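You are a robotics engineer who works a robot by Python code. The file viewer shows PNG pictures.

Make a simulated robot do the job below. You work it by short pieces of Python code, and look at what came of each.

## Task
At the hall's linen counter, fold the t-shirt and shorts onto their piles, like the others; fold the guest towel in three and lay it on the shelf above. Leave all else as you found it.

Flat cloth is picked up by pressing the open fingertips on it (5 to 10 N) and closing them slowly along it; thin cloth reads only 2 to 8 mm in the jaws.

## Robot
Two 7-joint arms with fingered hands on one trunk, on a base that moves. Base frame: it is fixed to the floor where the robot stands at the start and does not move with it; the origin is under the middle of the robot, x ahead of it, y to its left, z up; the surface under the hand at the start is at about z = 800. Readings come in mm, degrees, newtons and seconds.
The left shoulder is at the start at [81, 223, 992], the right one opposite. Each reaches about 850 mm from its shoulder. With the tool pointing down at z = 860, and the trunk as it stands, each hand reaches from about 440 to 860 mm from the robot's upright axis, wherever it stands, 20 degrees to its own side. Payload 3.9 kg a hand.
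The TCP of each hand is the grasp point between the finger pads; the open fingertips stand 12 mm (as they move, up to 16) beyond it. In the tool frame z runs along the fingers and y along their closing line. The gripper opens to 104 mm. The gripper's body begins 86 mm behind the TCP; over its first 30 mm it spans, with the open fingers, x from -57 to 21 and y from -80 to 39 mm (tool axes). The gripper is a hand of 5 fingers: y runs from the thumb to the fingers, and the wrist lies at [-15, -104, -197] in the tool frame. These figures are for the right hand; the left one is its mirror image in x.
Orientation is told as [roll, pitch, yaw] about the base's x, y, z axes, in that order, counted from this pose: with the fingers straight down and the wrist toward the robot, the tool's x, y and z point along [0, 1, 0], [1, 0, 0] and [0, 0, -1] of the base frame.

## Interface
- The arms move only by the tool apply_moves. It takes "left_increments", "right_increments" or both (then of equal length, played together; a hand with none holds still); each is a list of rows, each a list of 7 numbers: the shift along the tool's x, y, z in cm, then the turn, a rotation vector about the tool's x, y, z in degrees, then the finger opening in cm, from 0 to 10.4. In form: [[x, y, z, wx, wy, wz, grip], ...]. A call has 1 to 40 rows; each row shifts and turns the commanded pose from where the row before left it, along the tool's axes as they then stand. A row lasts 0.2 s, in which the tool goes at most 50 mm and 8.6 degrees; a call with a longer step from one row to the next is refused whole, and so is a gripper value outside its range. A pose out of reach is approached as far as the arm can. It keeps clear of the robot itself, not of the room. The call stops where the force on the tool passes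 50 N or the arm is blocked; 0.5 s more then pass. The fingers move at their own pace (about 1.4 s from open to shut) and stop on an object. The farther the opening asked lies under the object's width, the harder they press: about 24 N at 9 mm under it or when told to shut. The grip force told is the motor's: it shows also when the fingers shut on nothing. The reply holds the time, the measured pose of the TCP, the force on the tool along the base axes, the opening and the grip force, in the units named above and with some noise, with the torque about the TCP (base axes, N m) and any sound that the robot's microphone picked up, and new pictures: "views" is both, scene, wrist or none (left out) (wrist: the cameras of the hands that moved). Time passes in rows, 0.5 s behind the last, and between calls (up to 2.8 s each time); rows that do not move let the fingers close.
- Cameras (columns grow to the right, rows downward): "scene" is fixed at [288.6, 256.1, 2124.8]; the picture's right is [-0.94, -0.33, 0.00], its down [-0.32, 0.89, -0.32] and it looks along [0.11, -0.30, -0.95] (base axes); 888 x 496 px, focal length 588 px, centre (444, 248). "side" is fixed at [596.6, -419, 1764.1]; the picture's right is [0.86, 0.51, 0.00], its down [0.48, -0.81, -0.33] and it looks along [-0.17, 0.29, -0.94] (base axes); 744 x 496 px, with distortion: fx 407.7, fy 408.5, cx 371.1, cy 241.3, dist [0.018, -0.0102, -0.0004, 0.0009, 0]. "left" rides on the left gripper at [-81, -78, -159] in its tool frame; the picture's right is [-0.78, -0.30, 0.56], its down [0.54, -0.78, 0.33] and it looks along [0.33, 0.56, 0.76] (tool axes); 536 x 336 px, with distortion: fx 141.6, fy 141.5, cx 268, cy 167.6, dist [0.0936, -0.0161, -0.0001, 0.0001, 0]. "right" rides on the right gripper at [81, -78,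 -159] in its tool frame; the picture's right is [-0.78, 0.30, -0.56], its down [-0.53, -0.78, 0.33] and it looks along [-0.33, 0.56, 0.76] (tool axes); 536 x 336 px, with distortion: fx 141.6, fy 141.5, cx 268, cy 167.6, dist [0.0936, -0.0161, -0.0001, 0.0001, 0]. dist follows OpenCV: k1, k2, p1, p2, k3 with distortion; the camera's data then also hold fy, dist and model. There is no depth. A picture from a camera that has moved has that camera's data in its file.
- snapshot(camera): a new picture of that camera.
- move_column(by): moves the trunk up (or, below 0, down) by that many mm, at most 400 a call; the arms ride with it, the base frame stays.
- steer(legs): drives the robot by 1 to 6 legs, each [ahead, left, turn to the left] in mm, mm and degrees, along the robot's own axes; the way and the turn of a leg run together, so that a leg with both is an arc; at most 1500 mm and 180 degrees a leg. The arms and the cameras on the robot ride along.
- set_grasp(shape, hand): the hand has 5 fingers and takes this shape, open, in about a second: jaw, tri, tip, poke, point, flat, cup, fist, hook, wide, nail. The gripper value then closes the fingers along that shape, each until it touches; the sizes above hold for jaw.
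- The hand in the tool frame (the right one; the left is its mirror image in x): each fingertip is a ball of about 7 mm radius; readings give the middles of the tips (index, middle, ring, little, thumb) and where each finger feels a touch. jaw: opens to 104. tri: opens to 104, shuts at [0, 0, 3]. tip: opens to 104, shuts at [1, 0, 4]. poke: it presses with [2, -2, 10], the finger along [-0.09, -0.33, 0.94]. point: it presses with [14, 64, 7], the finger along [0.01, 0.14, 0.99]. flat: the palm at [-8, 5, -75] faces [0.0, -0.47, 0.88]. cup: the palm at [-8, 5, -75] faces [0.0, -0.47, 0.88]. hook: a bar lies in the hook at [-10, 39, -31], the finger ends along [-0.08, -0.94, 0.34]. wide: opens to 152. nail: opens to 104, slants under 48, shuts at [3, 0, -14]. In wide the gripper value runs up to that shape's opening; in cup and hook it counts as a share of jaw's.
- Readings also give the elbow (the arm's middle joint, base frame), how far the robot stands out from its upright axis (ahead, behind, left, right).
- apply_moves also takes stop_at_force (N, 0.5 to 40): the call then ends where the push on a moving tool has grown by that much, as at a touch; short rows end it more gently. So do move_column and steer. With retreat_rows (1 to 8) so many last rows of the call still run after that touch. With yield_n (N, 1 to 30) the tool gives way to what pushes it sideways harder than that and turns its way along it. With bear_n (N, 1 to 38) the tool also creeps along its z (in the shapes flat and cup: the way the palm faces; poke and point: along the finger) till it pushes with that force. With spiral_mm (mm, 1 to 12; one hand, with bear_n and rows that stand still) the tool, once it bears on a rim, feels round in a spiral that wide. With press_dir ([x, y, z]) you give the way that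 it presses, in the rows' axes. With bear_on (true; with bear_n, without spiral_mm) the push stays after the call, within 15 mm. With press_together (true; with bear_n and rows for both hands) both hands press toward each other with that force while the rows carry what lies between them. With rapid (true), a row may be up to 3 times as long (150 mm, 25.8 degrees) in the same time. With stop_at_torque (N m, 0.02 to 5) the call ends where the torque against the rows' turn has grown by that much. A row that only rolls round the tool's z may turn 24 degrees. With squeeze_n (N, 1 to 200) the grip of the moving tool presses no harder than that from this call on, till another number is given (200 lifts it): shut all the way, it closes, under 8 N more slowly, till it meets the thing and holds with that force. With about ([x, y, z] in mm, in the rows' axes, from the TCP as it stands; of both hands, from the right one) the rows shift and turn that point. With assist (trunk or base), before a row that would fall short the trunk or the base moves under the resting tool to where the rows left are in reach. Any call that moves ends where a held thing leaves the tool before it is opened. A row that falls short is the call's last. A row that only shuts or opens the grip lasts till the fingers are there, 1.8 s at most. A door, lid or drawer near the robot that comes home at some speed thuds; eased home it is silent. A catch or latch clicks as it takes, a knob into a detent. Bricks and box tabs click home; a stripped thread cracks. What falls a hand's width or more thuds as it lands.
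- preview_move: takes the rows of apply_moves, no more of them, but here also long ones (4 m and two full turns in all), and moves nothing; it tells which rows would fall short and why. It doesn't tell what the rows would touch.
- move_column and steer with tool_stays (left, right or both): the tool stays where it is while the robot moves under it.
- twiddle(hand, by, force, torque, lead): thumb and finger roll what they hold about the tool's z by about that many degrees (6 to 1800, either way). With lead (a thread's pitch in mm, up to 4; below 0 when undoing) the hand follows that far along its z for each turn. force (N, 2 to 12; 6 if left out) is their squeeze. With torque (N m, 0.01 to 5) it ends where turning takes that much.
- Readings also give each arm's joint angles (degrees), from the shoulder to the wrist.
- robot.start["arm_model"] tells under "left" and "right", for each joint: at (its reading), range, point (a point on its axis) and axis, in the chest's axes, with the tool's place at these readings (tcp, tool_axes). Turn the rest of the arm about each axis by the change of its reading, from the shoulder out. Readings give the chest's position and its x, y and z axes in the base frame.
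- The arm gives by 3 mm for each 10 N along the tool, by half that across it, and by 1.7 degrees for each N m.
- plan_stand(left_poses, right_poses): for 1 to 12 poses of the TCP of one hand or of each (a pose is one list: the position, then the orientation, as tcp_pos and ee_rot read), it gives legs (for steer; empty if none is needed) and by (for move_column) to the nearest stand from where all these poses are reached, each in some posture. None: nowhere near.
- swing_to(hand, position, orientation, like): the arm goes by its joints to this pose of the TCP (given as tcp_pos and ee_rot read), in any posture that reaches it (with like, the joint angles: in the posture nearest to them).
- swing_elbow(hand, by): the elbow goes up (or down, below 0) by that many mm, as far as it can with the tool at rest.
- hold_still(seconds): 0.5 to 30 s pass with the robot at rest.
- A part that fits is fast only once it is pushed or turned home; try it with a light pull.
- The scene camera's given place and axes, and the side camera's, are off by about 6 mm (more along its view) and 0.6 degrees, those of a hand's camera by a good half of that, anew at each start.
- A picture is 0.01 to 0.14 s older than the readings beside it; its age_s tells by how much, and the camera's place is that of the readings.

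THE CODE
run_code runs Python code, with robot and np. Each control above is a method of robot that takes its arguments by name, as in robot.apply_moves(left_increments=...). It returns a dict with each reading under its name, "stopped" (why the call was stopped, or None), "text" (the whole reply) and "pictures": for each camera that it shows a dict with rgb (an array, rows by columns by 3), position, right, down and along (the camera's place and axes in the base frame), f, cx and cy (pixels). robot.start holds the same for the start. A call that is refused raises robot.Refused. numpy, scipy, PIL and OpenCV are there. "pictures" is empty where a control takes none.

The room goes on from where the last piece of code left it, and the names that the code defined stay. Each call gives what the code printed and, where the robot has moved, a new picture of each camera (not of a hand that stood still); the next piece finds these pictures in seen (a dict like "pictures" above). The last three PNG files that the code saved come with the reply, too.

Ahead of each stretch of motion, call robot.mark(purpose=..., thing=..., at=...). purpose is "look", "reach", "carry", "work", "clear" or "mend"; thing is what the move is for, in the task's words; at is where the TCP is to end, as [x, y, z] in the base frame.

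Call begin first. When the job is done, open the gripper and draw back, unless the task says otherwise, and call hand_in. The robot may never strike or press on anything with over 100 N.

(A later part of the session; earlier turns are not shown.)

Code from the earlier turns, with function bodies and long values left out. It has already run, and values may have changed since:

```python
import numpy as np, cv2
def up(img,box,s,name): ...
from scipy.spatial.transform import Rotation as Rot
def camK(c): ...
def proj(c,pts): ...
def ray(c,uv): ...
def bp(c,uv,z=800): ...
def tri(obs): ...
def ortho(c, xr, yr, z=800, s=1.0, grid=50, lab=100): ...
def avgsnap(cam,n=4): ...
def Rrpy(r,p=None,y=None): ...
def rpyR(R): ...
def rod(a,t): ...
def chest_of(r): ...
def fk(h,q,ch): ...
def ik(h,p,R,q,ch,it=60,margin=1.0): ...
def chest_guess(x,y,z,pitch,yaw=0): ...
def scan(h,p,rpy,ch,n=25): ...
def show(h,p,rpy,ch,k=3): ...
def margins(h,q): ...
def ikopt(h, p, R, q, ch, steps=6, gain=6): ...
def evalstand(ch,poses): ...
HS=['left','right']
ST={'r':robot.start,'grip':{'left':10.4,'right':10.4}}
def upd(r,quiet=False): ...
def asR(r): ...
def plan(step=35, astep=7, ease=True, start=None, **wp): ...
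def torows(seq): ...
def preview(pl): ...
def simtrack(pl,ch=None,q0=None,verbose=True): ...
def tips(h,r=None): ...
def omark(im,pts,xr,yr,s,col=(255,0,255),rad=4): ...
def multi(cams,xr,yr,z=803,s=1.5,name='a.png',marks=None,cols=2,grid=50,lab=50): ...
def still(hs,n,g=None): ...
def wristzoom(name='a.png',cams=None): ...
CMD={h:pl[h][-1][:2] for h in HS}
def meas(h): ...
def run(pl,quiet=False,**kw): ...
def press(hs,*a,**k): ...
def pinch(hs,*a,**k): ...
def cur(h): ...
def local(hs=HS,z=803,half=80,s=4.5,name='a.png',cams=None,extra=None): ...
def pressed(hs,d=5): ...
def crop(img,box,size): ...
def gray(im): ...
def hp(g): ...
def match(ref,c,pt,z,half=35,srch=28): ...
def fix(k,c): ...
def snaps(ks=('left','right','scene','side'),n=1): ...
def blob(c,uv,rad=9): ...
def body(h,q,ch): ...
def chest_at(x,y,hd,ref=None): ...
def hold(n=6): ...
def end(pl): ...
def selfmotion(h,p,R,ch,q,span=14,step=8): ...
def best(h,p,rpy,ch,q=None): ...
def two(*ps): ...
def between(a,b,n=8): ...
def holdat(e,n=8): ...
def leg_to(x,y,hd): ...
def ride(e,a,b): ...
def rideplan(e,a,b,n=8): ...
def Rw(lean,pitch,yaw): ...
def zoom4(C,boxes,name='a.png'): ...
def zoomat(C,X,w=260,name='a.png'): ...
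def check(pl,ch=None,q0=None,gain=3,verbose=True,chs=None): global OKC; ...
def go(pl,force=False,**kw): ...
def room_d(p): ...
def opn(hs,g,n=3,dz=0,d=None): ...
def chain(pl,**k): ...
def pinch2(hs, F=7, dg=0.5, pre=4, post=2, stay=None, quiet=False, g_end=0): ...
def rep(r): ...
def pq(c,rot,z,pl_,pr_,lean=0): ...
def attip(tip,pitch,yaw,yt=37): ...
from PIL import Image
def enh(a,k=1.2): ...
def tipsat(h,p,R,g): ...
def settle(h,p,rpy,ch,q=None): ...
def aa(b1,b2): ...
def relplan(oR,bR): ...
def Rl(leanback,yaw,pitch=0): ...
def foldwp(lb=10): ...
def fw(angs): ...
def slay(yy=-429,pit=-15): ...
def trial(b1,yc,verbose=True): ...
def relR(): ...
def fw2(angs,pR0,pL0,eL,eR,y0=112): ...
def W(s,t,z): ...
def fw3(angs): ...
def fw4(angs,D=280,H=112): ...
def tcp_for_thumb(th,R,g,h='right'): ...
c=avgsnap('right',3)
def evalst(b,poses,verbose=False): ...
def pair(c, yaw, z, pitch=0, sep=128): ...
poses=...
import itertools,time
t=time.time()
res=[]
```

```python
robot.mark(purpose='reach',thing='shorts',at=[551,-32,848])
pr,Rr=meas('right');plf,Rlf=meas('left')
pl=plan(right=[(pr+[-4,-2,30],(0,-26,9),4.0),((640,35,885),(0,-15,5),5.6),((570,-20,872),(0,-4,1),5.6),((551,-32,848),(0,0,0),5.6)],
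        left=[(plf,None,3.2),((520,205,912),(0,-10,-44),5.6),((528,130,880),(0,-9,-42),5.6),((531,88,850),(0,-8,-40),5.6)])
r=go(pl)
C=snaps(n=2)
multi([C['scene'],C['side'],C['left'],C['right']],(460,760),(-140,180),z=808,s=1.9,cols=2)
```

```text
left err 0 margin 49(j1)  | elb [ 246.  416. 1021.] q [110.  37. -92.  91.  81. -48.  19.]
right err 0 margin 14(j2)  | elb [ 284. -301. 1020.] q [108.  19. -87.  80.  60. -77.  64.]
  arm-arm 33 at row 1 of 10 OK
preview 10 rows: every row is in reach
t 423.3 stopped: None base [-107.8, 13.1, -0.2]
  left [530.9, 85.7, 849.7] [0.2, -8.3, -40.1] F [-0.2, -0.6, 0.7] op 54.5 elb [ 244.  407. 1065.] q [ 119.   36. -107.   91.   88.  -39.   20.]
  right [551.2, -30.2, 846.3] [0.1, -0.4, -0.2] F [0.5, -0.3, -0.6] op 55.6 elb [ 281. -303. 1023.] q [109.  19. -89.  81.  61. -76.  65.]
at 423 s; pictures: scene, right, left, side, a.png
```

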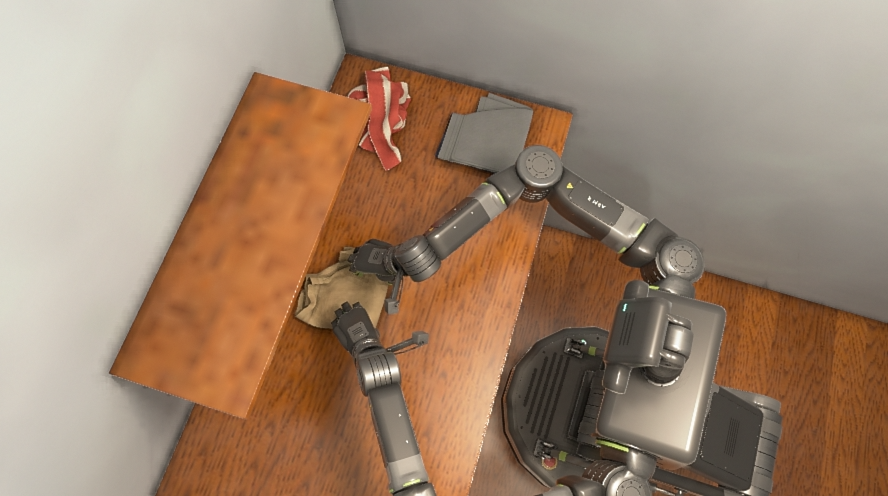

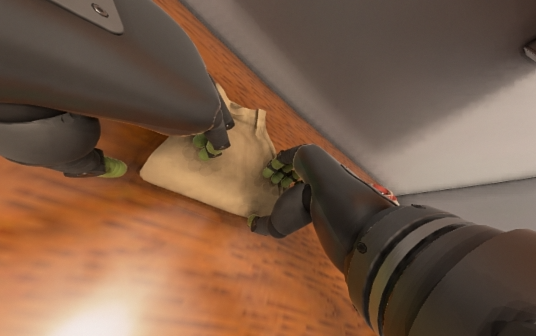

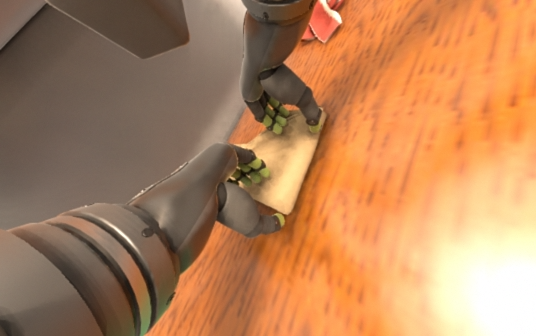

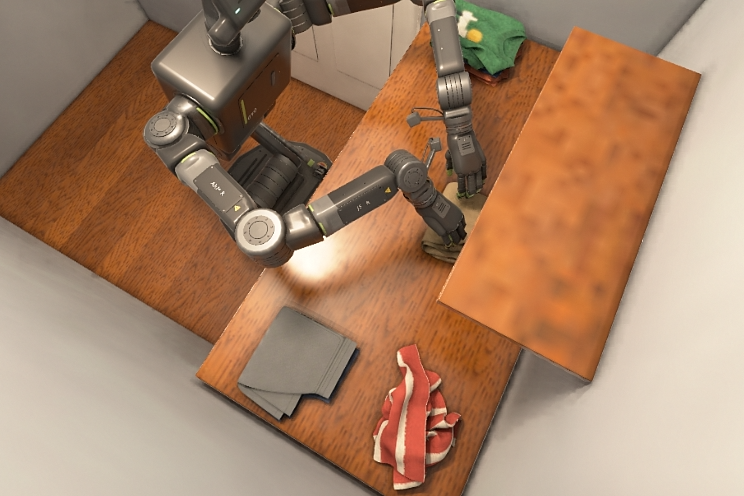

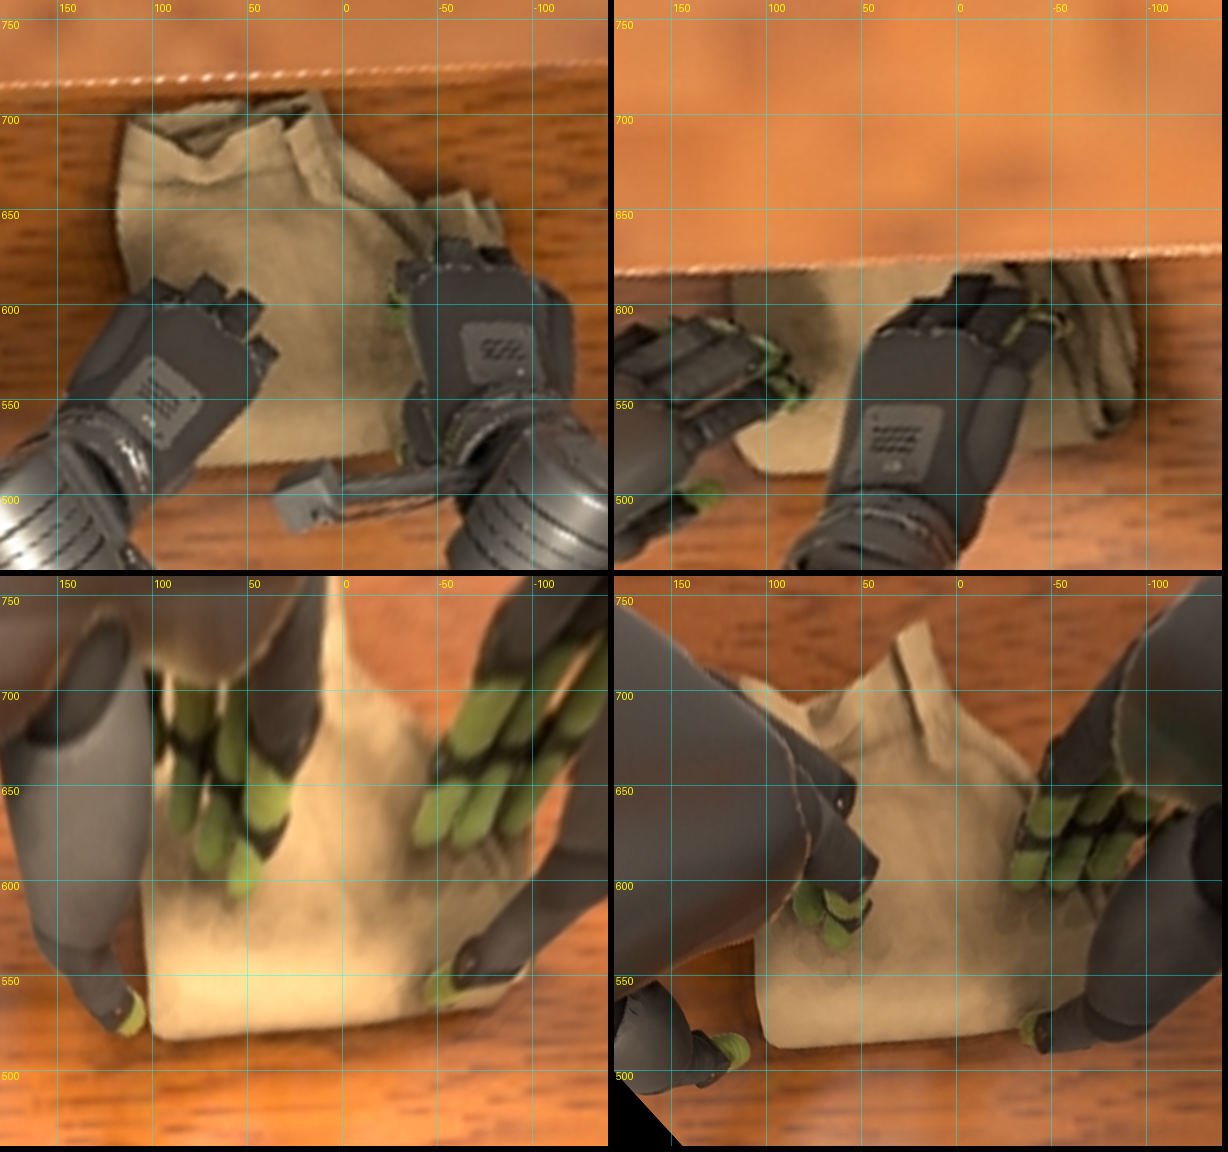

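```python
local(HS,z=808,half=70,s=4.5,cams={'left':C['right'],'right':C['left']},name='b.png')
local(HS,z=808,half=70,s=4.5,cams={'left':C['left'],'right':C['right']})
print(tips('left').round(),tips('right').round())
```

```text
[[555.  58. 851.]
 [565.  71. 851.]
 [575.  85. 855.]
 [586.  95. 867.]
 [504. 108. 842.]] [[586. -24. 843.]
 [586. -41. 842.]
 [587. -58. 847.]
 [589. -73. 859.]
 [515. -30. 843.]]
at 423 s; pictures: b.png, a.png
```

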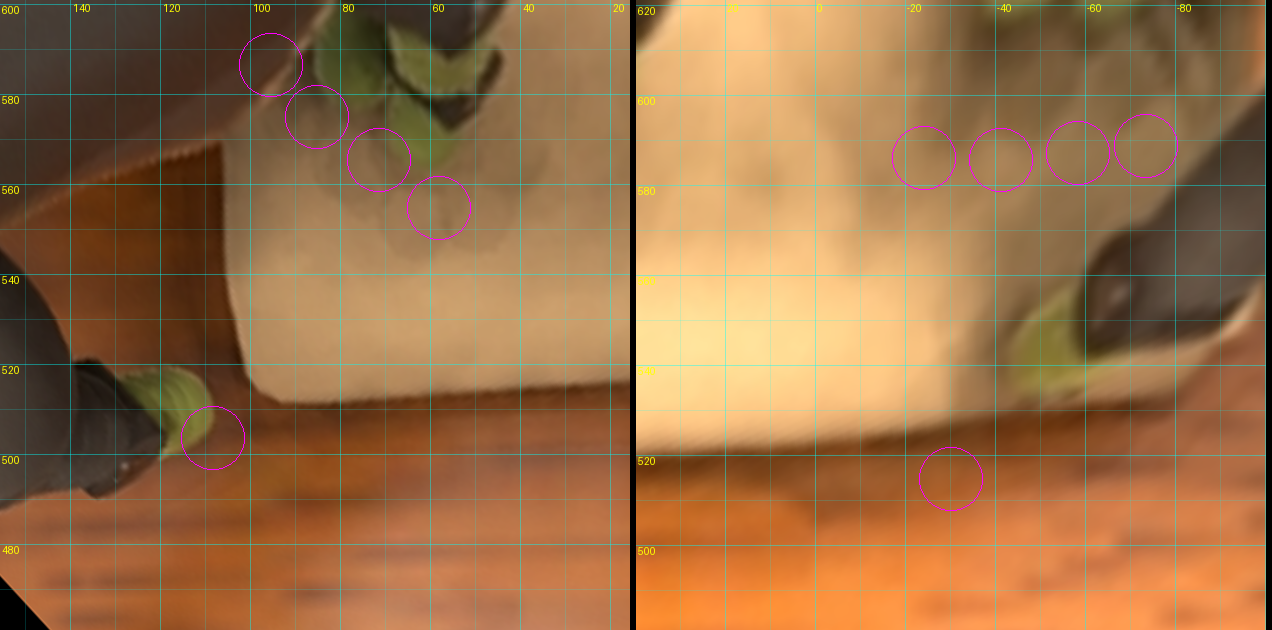

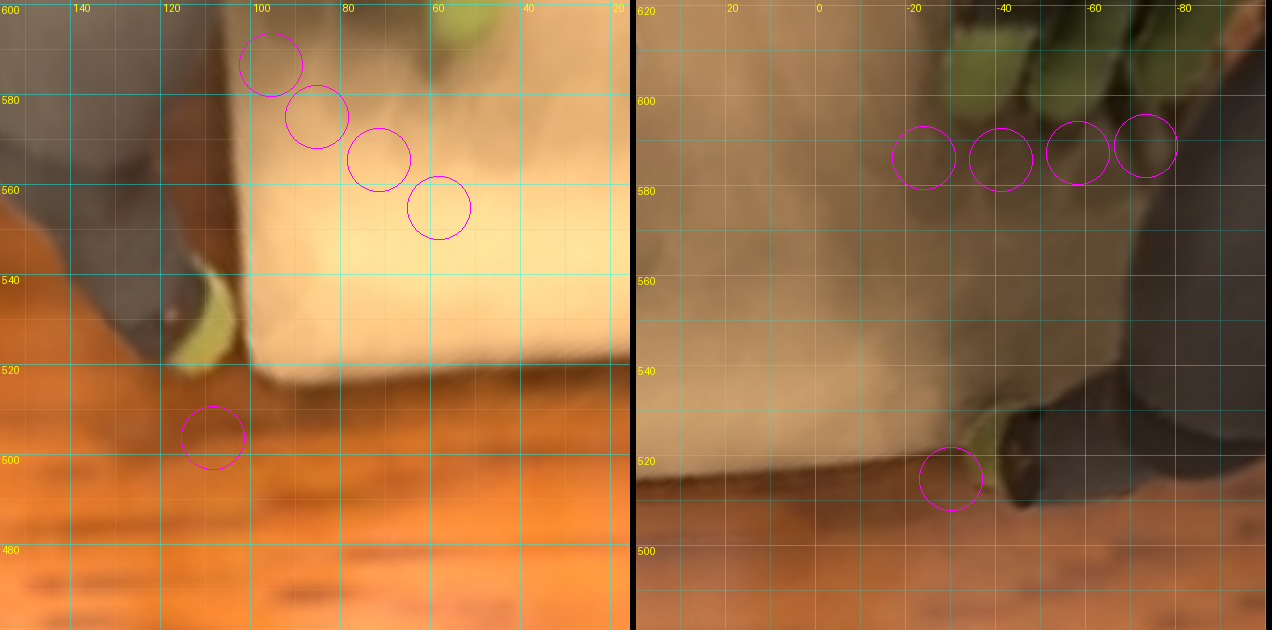

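```python
RL=Rrpy(0,-7,-40);RR=Rrpy(0,-5,0)
tl=tcp_for_thumb((502,101,813),RL,5.6);tr=tcp_for_thumb((511.5,-33,813),RR,5.6)
print(tl,tr)
robot.mark(purpose='reach',thing='shorts',at=list(tr.round()))
pl=plan(step=14,left=[(tl,RL,5.6)],right=[(tr,RR,5.6)])
r=go(pl,force=True)
if r:
    robot.mark(purpose='work',thing='shorts',at=list(tr.round()))
    r=pinch(HS,F=7.5,pre=2)
    print(tips('left').round(),tips('right').round())
    C=snaps(('left','right'),n=2)
    o=Image.new('RGB',(1400,560))
    o.paste(Image.fromarray(C['left']['rgb']).crop((170,70,370,230)).resize((700,560),Image.LANCZOS),(0,0))
    o.paste(Image.fromarray(C['right']['rgb']).crop((130,90,330,250)).resize((700,560),Image.LANCZOS),(700,0));o.save('a.png')
```

```text
[528.71180147  78.58613724 820.30400015] [546.60344455 -33.         819.08261296]
left err 0 margin 42(j3)  | elb [ 249.  407. 1026.] q [111.  36. -98.  90.  80. -43.  21.]
right err 0 margin 40(j6)  | elb [ 279. -314. 1010.] q [106.  21. -92.  87.  53. -73.  71.]
  arm-arm 13 at row 4 of 5 OK
preview 5 rows: every row is in reach
t 424.8 stopped: None base [-107.8, 13.1, -0.2]
  left [529.4, 80.1, 822.1] [-0.4, -6.9, -39.9] F [0.5, 0.9, 0.2] op 54.5 elb [ 246.  401. 1056.] q [ 118.   35. -109.   90.   87.  -37.   22.]
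  right [545.3, -33.9, 818.2] [-0.2, -4.5, -0.1] F [-0.3, 0.8, 0.7] op 55.8 elb [ 280. -315. 1008.] q [106.  21. -91.  86.  53. -74.  71.]
t 430.4 stopped: None base [-107.8, 13.1, -0.2]
  left [531.2, 75.5, 817.2] [-0.2, -7.6, -40.2] F [4.1, -4.6, 8.8] op 14.3 elb [ 247.  394. 1057.] q [ 117.   34. -109.   90.   85.  -36.   22.]
  right [546.1, -32.5, 817.1] [0.0, -5.1, 0.1] F [1.6, 2.0, 7.9] op 13.1 elb [ 277. -315. 1007.] q [106.  21. -91.  87.  52. -73.  71.]
[[540.  61. 816.]
 [551.  74. 817.]
 [560.  88. 818.]
 [567. 101. 831.]
 [529.  75. 818.]] [[561. -26. 814.]
 [560. -44. 815.]
 [557. -60. 817.]
 [556. -76. 830.]
 [540. -31. 816.]]
at 430 s; pictures: scene, right, left, side, a.png
```

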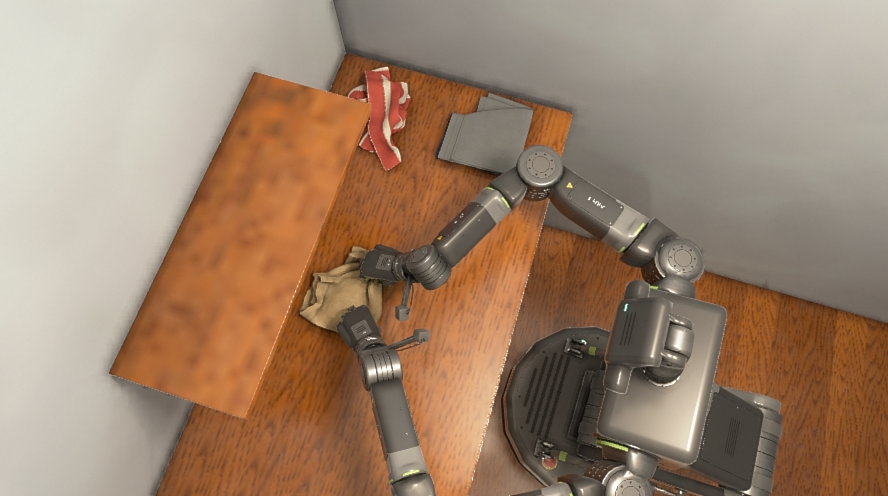

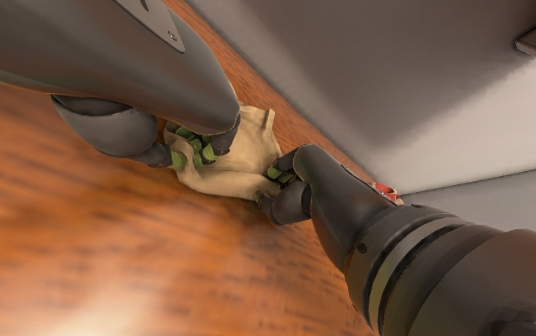

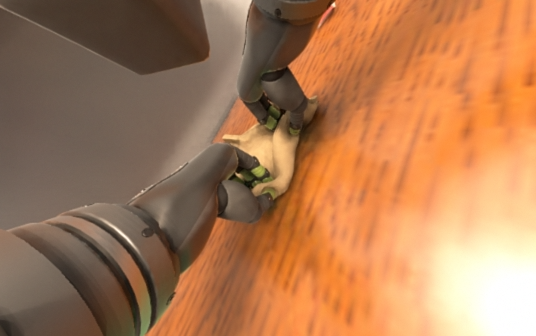

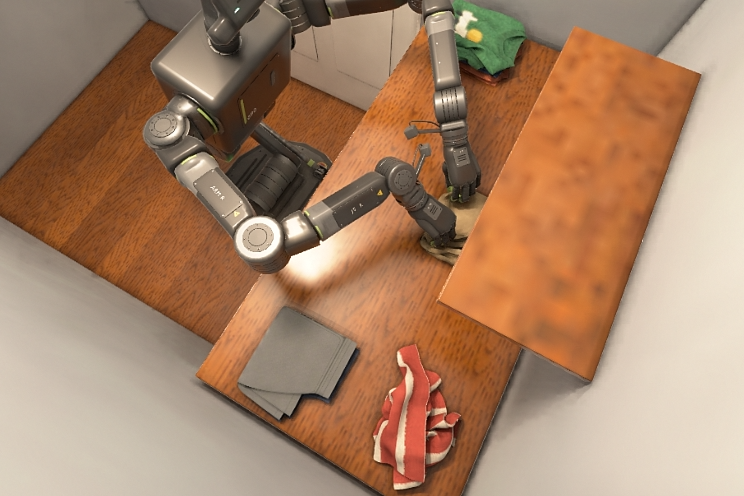

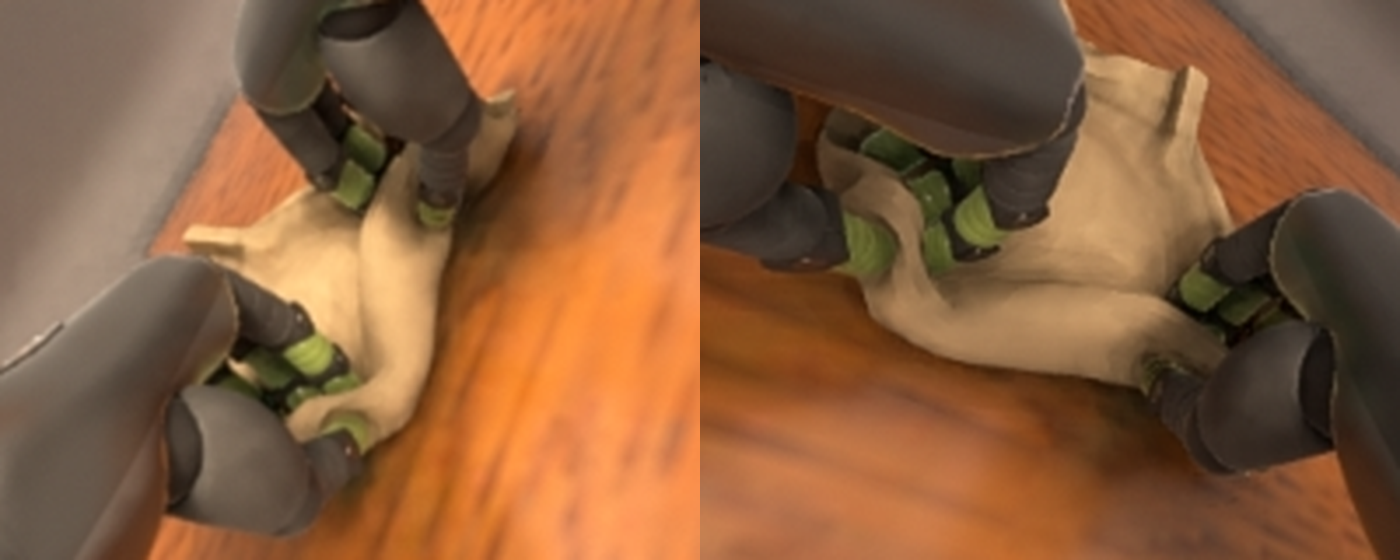

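```python
S=pressed(HS)
def rig(S,d,yaw=0,pitch=0,spread=0):
    # rigid move of both hands about their midpoint
    m=(S['left'][0]+S['right'][0])/2;Rz=Rot.from_euler('z',yaw,degrees=True).as_matrix()@Rot.from_euler('y',pitch,degrees=True).as_matrix()
    u=S['left'][0]-S['right'][0];u/=np.linalg.norm(u)
    return {h:(m+np.array(d)+Rz@(S[h][0]-m+u*spread/2*(1 if h=='left' else -1)),Rz@S[h][1],0) for h in HS}
def wps(L): return {h:[w[h] for w in L] for h in HS}
S0={h:meas(h) for h in HS}
W=[rig(S0,(-4,0,40),0,0,3),rig(S0,(-18,-8,120),0,-3,6),rig(S0,(-25,-20,205),0,-6,6)]
robot.mark(purpose='carry',thing='shorts',at=list(W[-1]['right'][0].round()))
pl=plan(step=24,start=S,**wps(W))
r=go(pl,force=True)
C=snaps(n=2)
o=Image.new('RGB',(1400,560))
o.paste(Image.fromarray(C['left']['rgb']).crop((150,60,400,260)).resize((700,560),Image.LANCZOS),(0,0))
o.paste(Image.fromarray(C['right']['rgb']).crop((100,90,350,290)).resize((700,560),Image.LANCZOS),(700,0));o.save('a.png')
```

```text
left err 0 margin 40(j3)  | elb [ 239.  394. 1097.] q [124.  33. -84.  89.  87. -62.  20.]
right err 0 margin 33(j6)  | elb [ 248. -332. 1119.] q [127.  24. -86.  88.  67. -82.  64.]
  arm-arm 10 at row 0 of 11 OK
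preview 11 rows: every row is in reach
t 433.2 stopped: None base [-107.8, 13.1, -0.2]
  left [507.0, 59.6, 1020.6] [3.7, -11.4, -40.7] F [0.4, -3.7, 0.8] op 6.3 elb [ 218.  391. 1142.] q [ 136.   33. -100.   89.   98.  -53.   20.]
  right [521.7, -55.6, 1023.0] [0.0, -10.7, 0.3] F [-1.0, 3.3, -1.8] op 8.8 elb [ 252. -333. 1103.] q [124.  24. -81.  88.  65. -86.  62.]
at 435 s; pictures: scene, right, left, side, a.png
```

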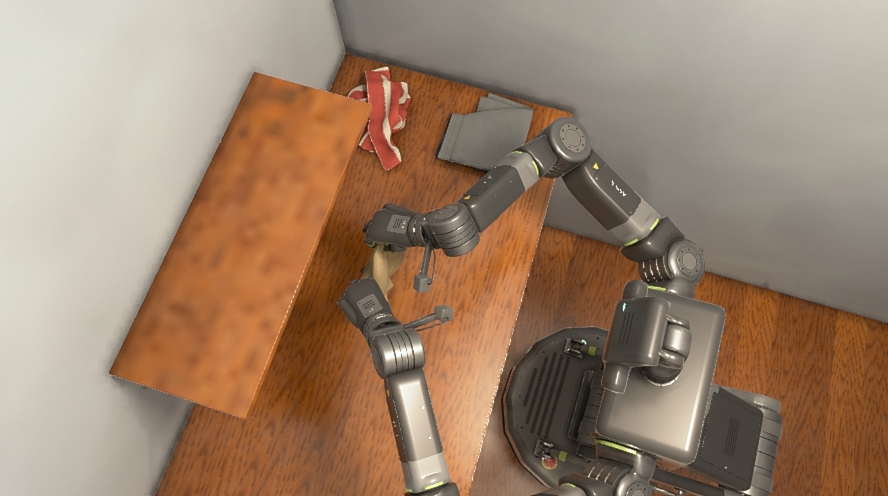

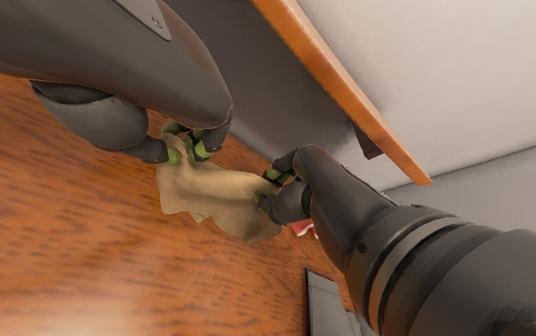

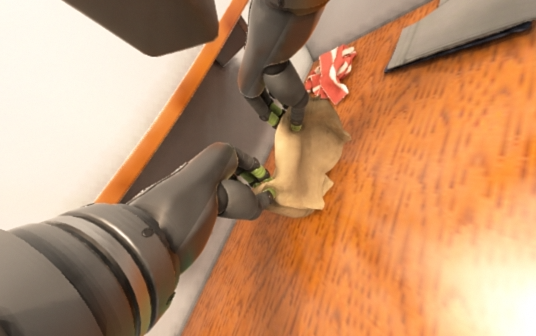

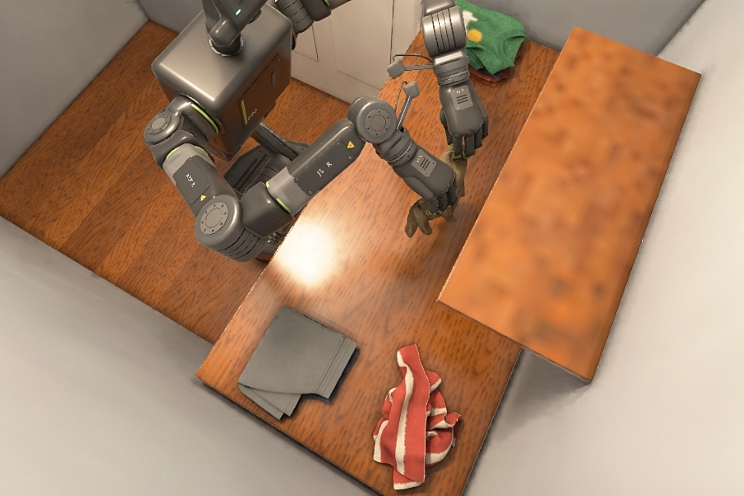

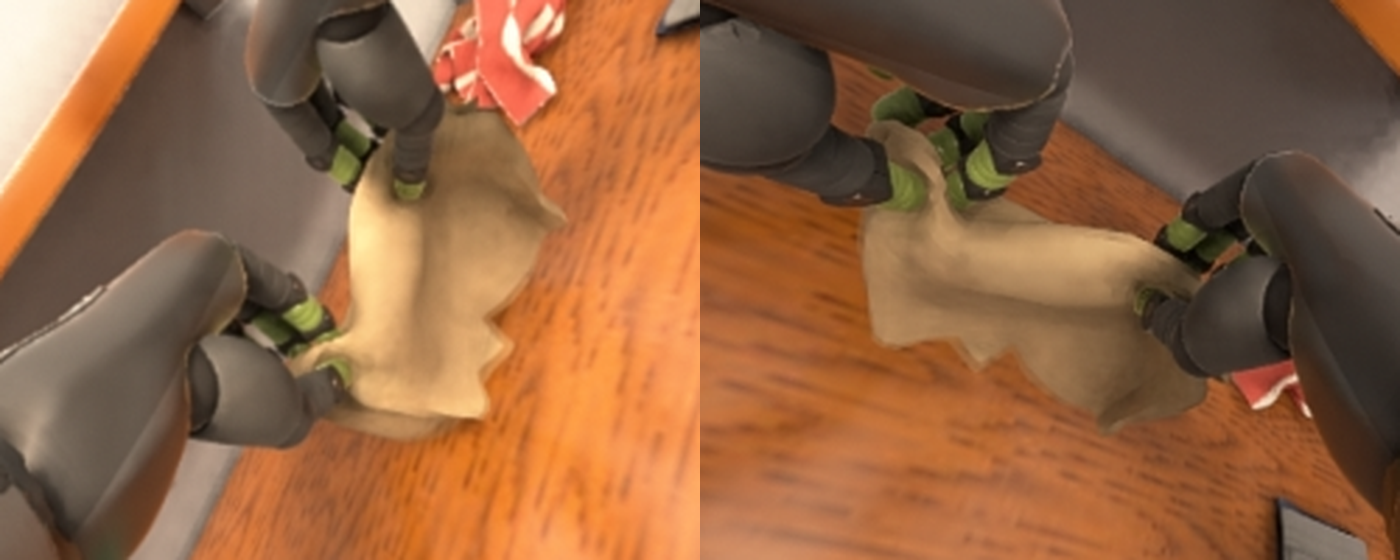

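```python
b0=ST['r']['robot x, y, heading'];E0={h:meas(h) for h in HS}
for b1 in [(-30,40,-30),(-40,30,-26),(-30,55,-28)]:
    print('---',b1)
    Q=check(rideplan(E0,b0,b1,8),chs=between(b0,b1,8))
    E1=ride(E0,b0,b1);print({h:E1[h][0].round() for h in HS})
    m0=(S0['left'][0]+S0['right'][0])/2
    def at(x,y,z,yaw,pitch,spread=3): return rig(S0,np.array([x,y,z])-m0,yaw,pitch,spread)
    yc=-368-27-54
    W=[at(520,-380,1030,-15,-12),at(556,yc,1012,-4,-17),at(470,yc-2,925,-4,-10),at(362,yc-6,838,-4,-2)]
    pl=plan(start=E1,step=24,**wps(W))
    check(pl,ch=chest_at(*b1),q0=Q)
print(W[-1])
```

```text
--- (-30, 40, -30)
left err 0 margin 36(j1) shelf 33(b6 r4) | elb [ 458.  198. 1104.] q [126.  33. -86.  88.  89. -61.  20.]
right err 0 margin 30(j6)  | elb [ 107. -436. 1121.] q [128.  24. -87.  88.  69. -82.  64.]
  arm-arm 13 at row 0 of 8 OK
{'left': array([ 527., -225., 1021.]), 'right': array([ 482., -332., 1023.])}
left err 0 margin 16(j2) shelf 42(b1 r2) | elb [ 396.  -22. 1026.] q [110.  -7. -93.  81.  50. -78.  80.]
right err 0 margin 35(j6) rw 15(b12 r20) | elb [ -63. -521.  979.] q [ 97.  61. -76.  96.  80. -55.  10.]
  arm-arm 10 at row 2 of 21 OK
--- (-40, 30, -26)
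left err 0 margin 36(j1) shelf 33(b6 r5) | elb [ 436.  221. 1104.] q [126.  33. -86.  88.  89. -61.  20.]
right err 0 margin 30(j6)  | elb [ 130. -435. 1121.] q [128.  24. -87.  88.  69. -82.  64.]
  arm-arm 13 at row 0 of 8 OK
{'left': array([ 534., -196., 1021.]), 'right': array([ 497., -306., 1023.])}
left err 0 margin 13(j2) shelf 39(b6 r0) | elb [ 380.  -14. 1023.] q [109. -10. -92.  79.  50. -76.  77.]
right err 0 margin 34(j6) rw 4(b16 r20) | elb [ -63. -534.  982.] q [ 97.  66. -76. 100.  79. -54.  13.]
  arm-arm 11 at row 3 of 22 NOT OK
--- (-30, 55, -28)
left err 0 margin 36(j1) shelf 29(b6 r5) | elb [ 453.  229. 1104.] q [126.  33. -86.  88.  89. -61.  20.]
right err 0 margin 30(j6)  | elb [ 123. -416. 1121.] q [128.  24. -87.  88.  69. -82.  64.]
  arm-arm 13 at row 0 of 8 OK
{'left': array([ 536., -191., 1021.]), 'right': array([ 495., -299., 1023.])}
left err 0 margin 11(j2) shelf 36(b6 r0) | elb [ 379.  -14. 1021.] q [109. -12. -92.  75.  50. -76.  76.]
right err 0 margin 34(j6) rw 15(b12 r22) | elb [ -63. -508.  979.] q [ 96.  64. -75.  95.  82. -54.   7.]
  arm-arm 11 at row 4 of 23 OK
{'left': (array([ 358.23701032, -399.11545051,  837.78418882]), array([[ 0.69721983,  0.70554842,  0.1268303 ],
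       [ 0.71660341, -0.69068674, -0.09711533],
       [ 0.01908044,  0.15859776, -0.9871589 ]]), 0), 'right': (array([ 365.76298968, -510.88454949,  838.21581118]), array([[ 6.80163513e-02,  9.90034421e-01,  1.23311077e-01],
       [ 9.97684205e-01, -6.74872870e-02, -8.46722193e-03],
       [-6.09110816e-05,  1.23601424e-01, -9.92331943e-01]]), 0)}
at 435 s; pictures: none, as the robot has not moved
```

```python
robot.mark(purpose='carry',thing='shorts',at=[482,-327,1023])
r=upd(robot.steer(legs=[leg_to(-30,45,-30)]))
for h in HS: CMD[h]=None
if not r['stopped']:
    W=[at(522,-375,1032,-15,-12),at(556,yc,1018,-4,-17)]
    robot.mark(purpose='carry',thing='shorts',at=list(W[-1]['right'][0].round()))
    pl=plan(step=26,**wps(W))
    r=go(pl)
C=snaps(n=2)
o=Image.new('RGB',(1400,560))
o.paste(Image.fromarray(C['left']['rgb']).crop((150,60,400,260)).resize((700,560),Image.LANCZOS),(0,0))
o.paste(Image.fromarray(C['right']['rgb']).crop((100,90,350,290)).resize((700,560),Image.LANCZOS),(700,0));o.save('a.png')
```

```text
t 437.0 stopped: None base [-32.3, 41.3, -30.8]
  left [524.2, -225.6, 1019.6] [3.7, -11.4, -70.9] F [-1.4, -3.6, 0.1] op 6.2 elb [ 444.  208. 1143.] q [ 136.   33. -100.   89.   98.  -53.   20.]
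  right [480.0, -333.9, 1021.9] [-0.1, -10.6, -29.9] F [1.2, 3.9, -1.1] op 6.2 elb [ 113. -436. 1107.] q [124.  24. -81.  88.  65. -86.  62.]
left err 0 margin 21(j2) shelf 42(b1 r2) | elb [ 398.   10. 1112.] q [125.  -2. -93.  55.  61. -64.  48.]
right err 0 margin 32(j6) rw 19(b12 r9) | elb [ 113. -453. 1049.] q [113.  27. -70.  50.  84. -54.  -4.]
  arm-arm 12 at row 3 of 10 OK
preview 10 rows: every row is in reach
t 440.9 stopped: None base [-32.2, 41.3, -30.8]
  left [553.8, -392.8, 1015.7] [11.4, -20.4, -47.4] F [0.2, -1.6, -0.3] op 6.2 elb [ 382.   10. 1145.] q [ 132.   -3. -107.   56.   73.  -57.   52.]
  right [559.9, -504.1, 1024.0] [-0.2, -22.0, -4.1] F [-0.9, 0.4, -1.0] op 4.1 elb [ 112. -456. 1053.] q [113.  26. -71.  50.  84. -54.  -3.]
at 442 s; pictures: scene, right, left, side, a.png
```

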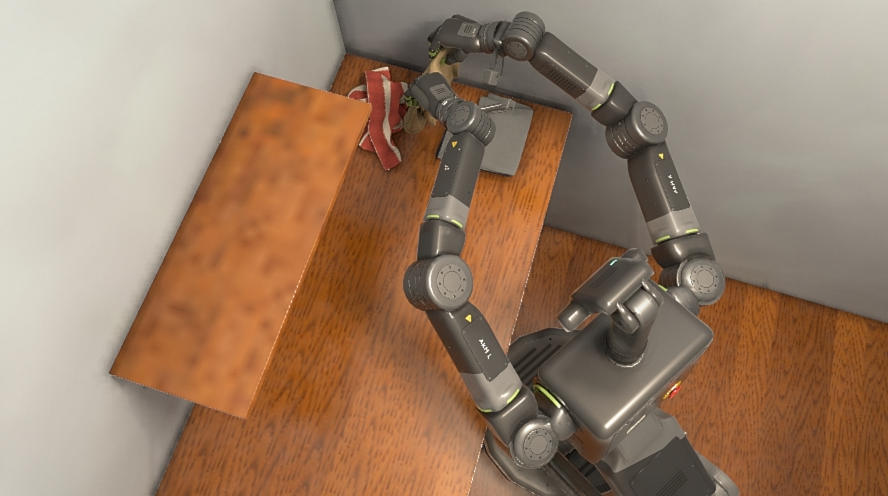

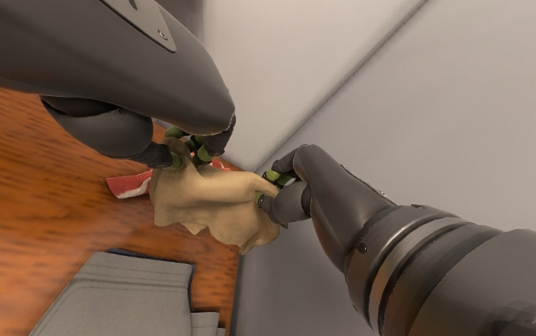

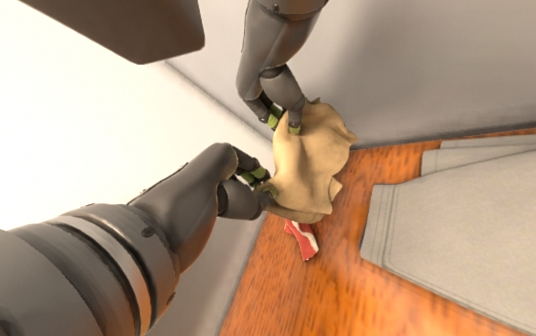

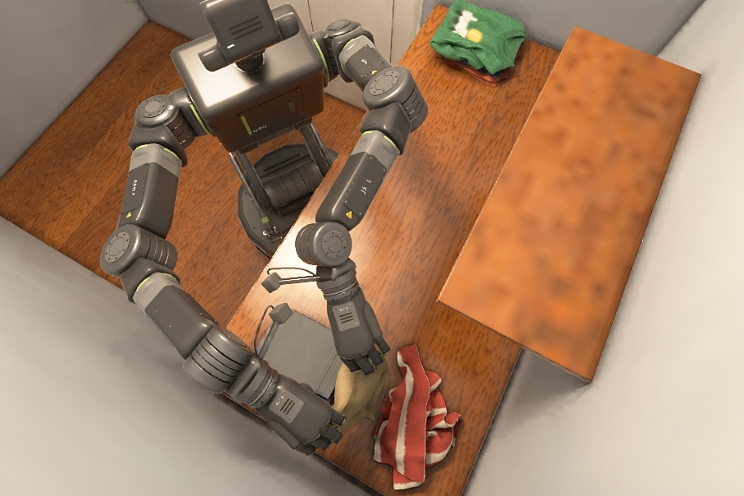

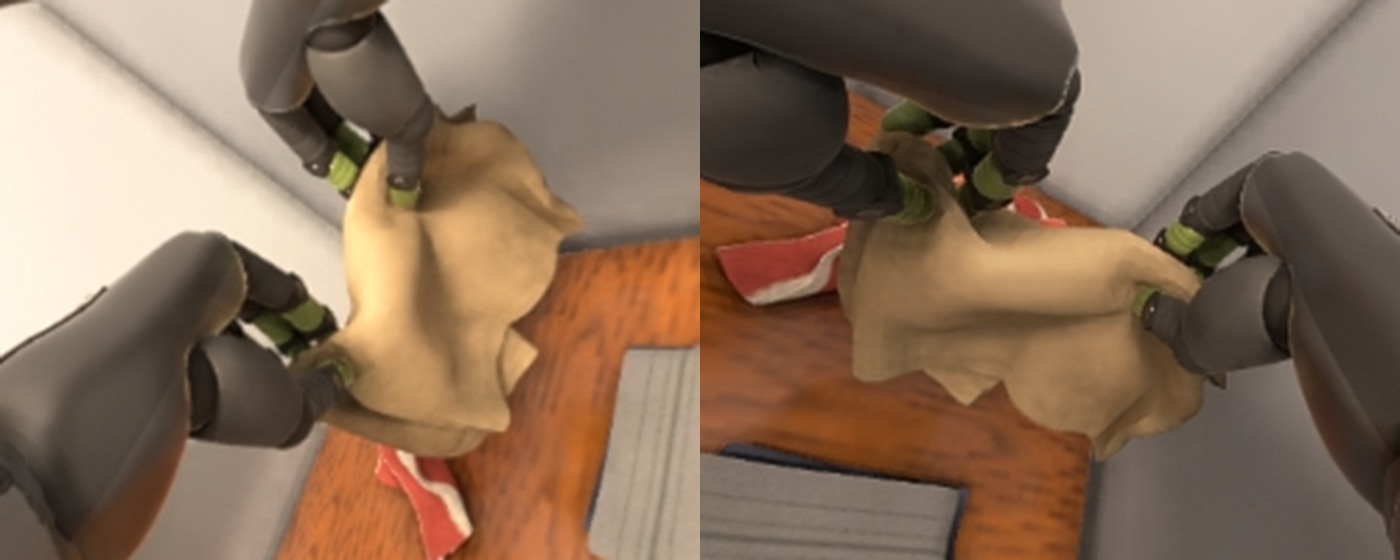

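```python
yc=-450
W=[at(553,yc,968,-4,-16),at(521,yc-1,926,-4,-13),at(488,yc-2,905,-4,-11),at(440,yc-3,885,-4,-8),at(396,yc-4,861,-4,-4),at(365,yc-5,841,-4,-2)]
robot.mark(purpose='carry',thing='shorts',at=list(W[-1]['right'][0].round()))
pl=plan(step=19,**wps(W))
r=go(pl)
C=snaps(n=2)
multi([C['scene'],C['side'],C['left'],C['right']],(280,620),(-620,-320),z=826,s=1.9,cols=2)
```

```text
left err 0 margin 17(j2)  | elb [ 399.  -21. 1031.] q [111.  -6. -93.  81.  51. -77.  80.]
right err 0 margin 49(j4) rw 15(b12 r17) | elb [ -59. -519.  973.] q [ 95.  59. -73.  95.  80. -56.  10.]
  arm-arm 12 at row 12 of 18 OK
preview 18 rows: every row is in reach
t 445.7 stopped: None base [-32.0, 41.3, -30.7]
  left [366.8, -399.1, 848.0] [1.5, -10.3, -43.5] F [7.9, 0.0, 14.0] op 6.2 elb [ 396.  -20. 1032.] q [111.  -7. -93.  81.  50. -78.  80.]
  right [373.6, -509.7, 849.4] [0.0, -9.0, -3.5] F [7.3, -0.4, 13.0] op 3.8 elb [ -62. -519.  977.] q [ 97.  60. -75.  95.  80. -54.   9.]
at 446 s; pictures: scene, right, left, side, a.png
```

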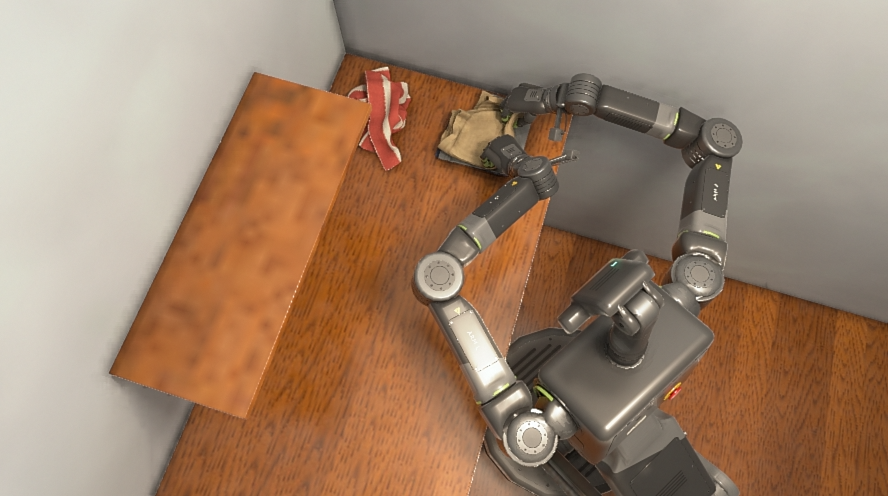

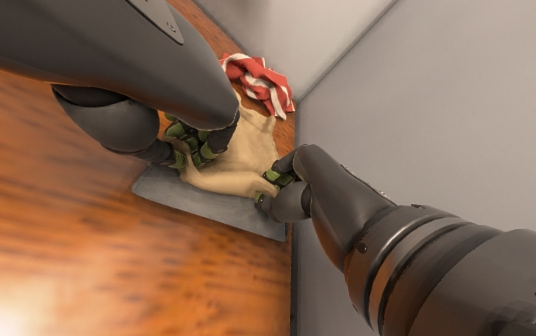

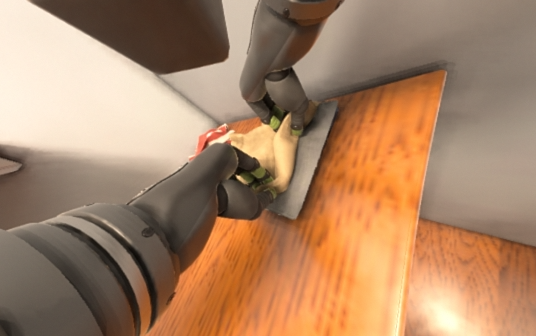

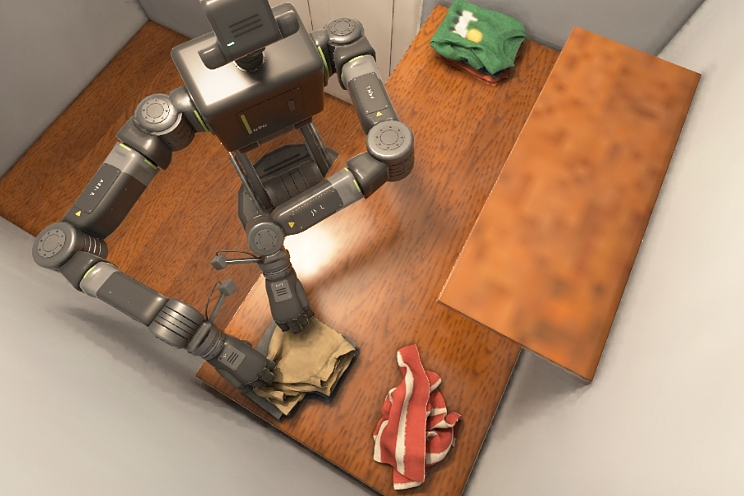

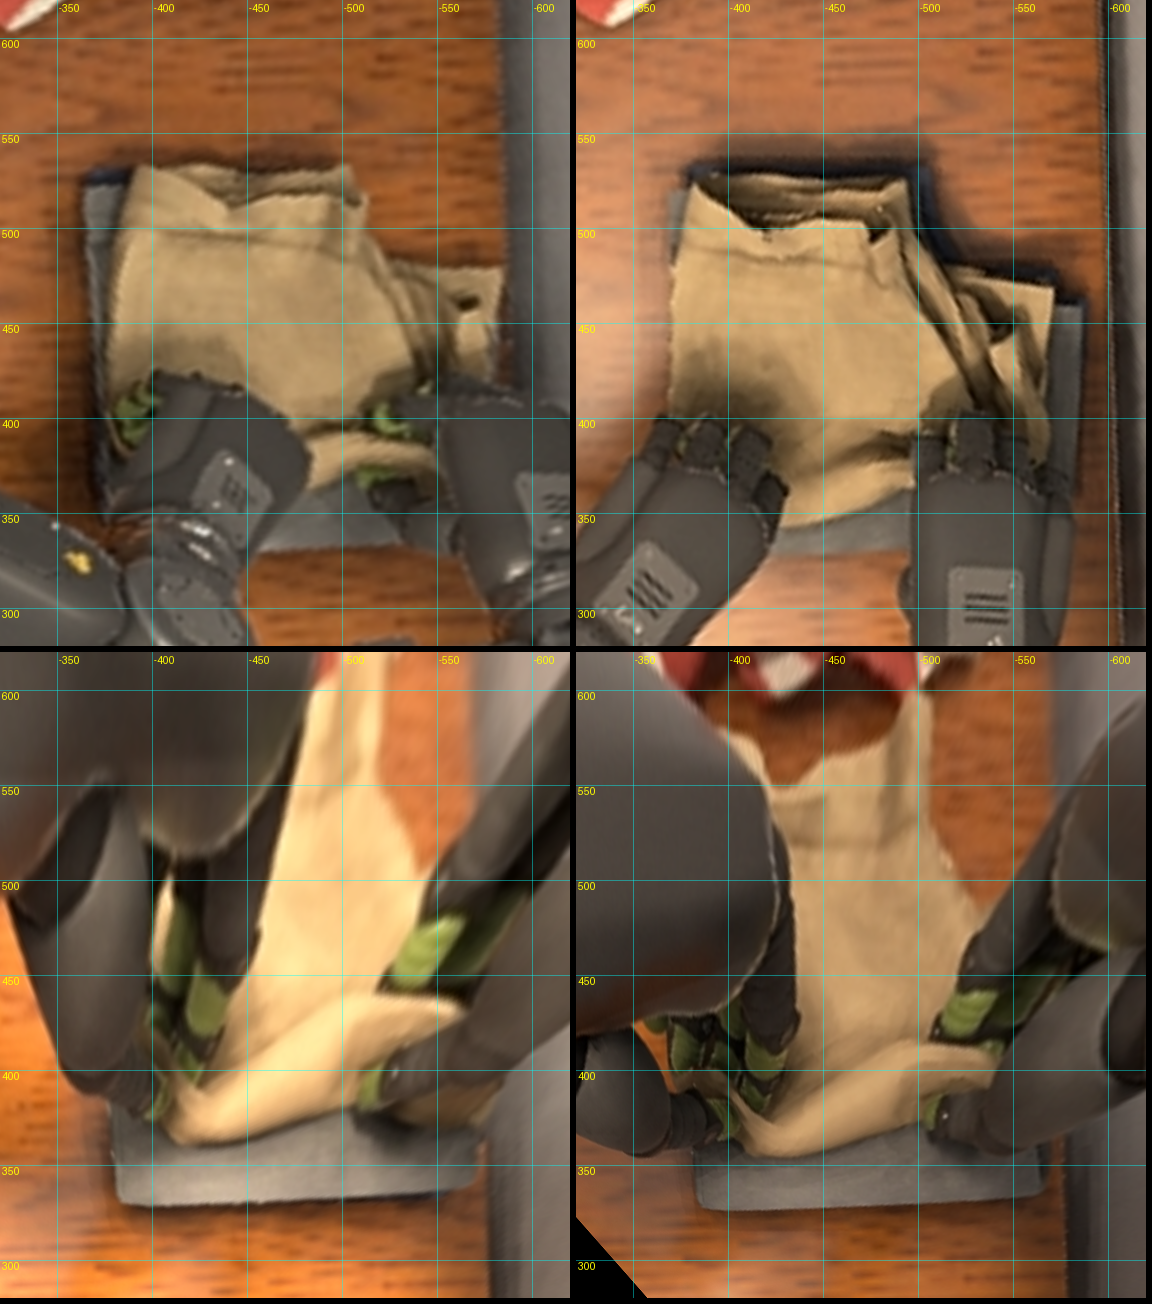

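```python
E={h:meas(h) for h in HS}
def flat(v): v=np.array([v[0],v[1],0.]);return v/np.linalg.norm(v)
pl={}
for h in HS:
    p,R=E[h];y=flat(R[:,1])
    pl[h]=[(*cur(h),0),(p+[0,0,4],R,0)]+[(p+[0,0,4+4*k/3]-y*14*k/3,R,3.4) for k in (1,2,3)]
wl={}
for h in HS:
    p,R=E[h];y=flat(R[:,1]);yaw=rpyR(R)[2]
    if h=='left': y=flat(y+np.array([0.8,0,0]))
    p1=pl[h][-1][0]
    wl[h]=[(p1-y*18+[0,0,3],Rrpy(0,-5,yaw),3.4),(p1-y*50+[0,0,3],Rrpy(0,-2,yaw),3.4)]
pl=chain(pl,step=14,**wl)
robot.mark(purpose='clear',thing='shorts',at=list(wl['right'][-1][0].round()))
r=go(pl,force=False)
C=snaps(n=2)
multi([C['scene'],C['side']],(280,580),(-620,-320),z=840,s=2.2,cols=2)
```

```text
left err 0 margin 16(j2)  | elb [ 392.  -19. 1064.] q [116.  -7. -92.  86.  63. -82.  84.]
right err 0 margin 42(j4) rw 16(b12 r0) | elb [ -98. -517.  989.] q [ 98.  67. -72. 102.  85. -64.   9.]
  arm-arm 8 at row 0 of 10 OK
preview 10 rows: every row is in reach
t 448.7 stopped: None base [-32.2, 41.3, -30.8]
  left [306.0, -369.6, 853.5] [-0.1, -0.8, -44.0] F [-0.1, 0.4, 0.2] op 35.6 elb [ 391.  -20. 1037.] q [111.  -7. -88.  86.  60. -86.  81.]
  right [304.2, -506.3, 851.0] [0.3, -0.5, -3.9] F [0.3, 0.5, 1.4] op 34.3 elb [ -99. -518.  993.] q [101.  67. -77. 102.  85. -63.  10.]
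at 449 s; pictures: scene, right, left, side, a.png
```

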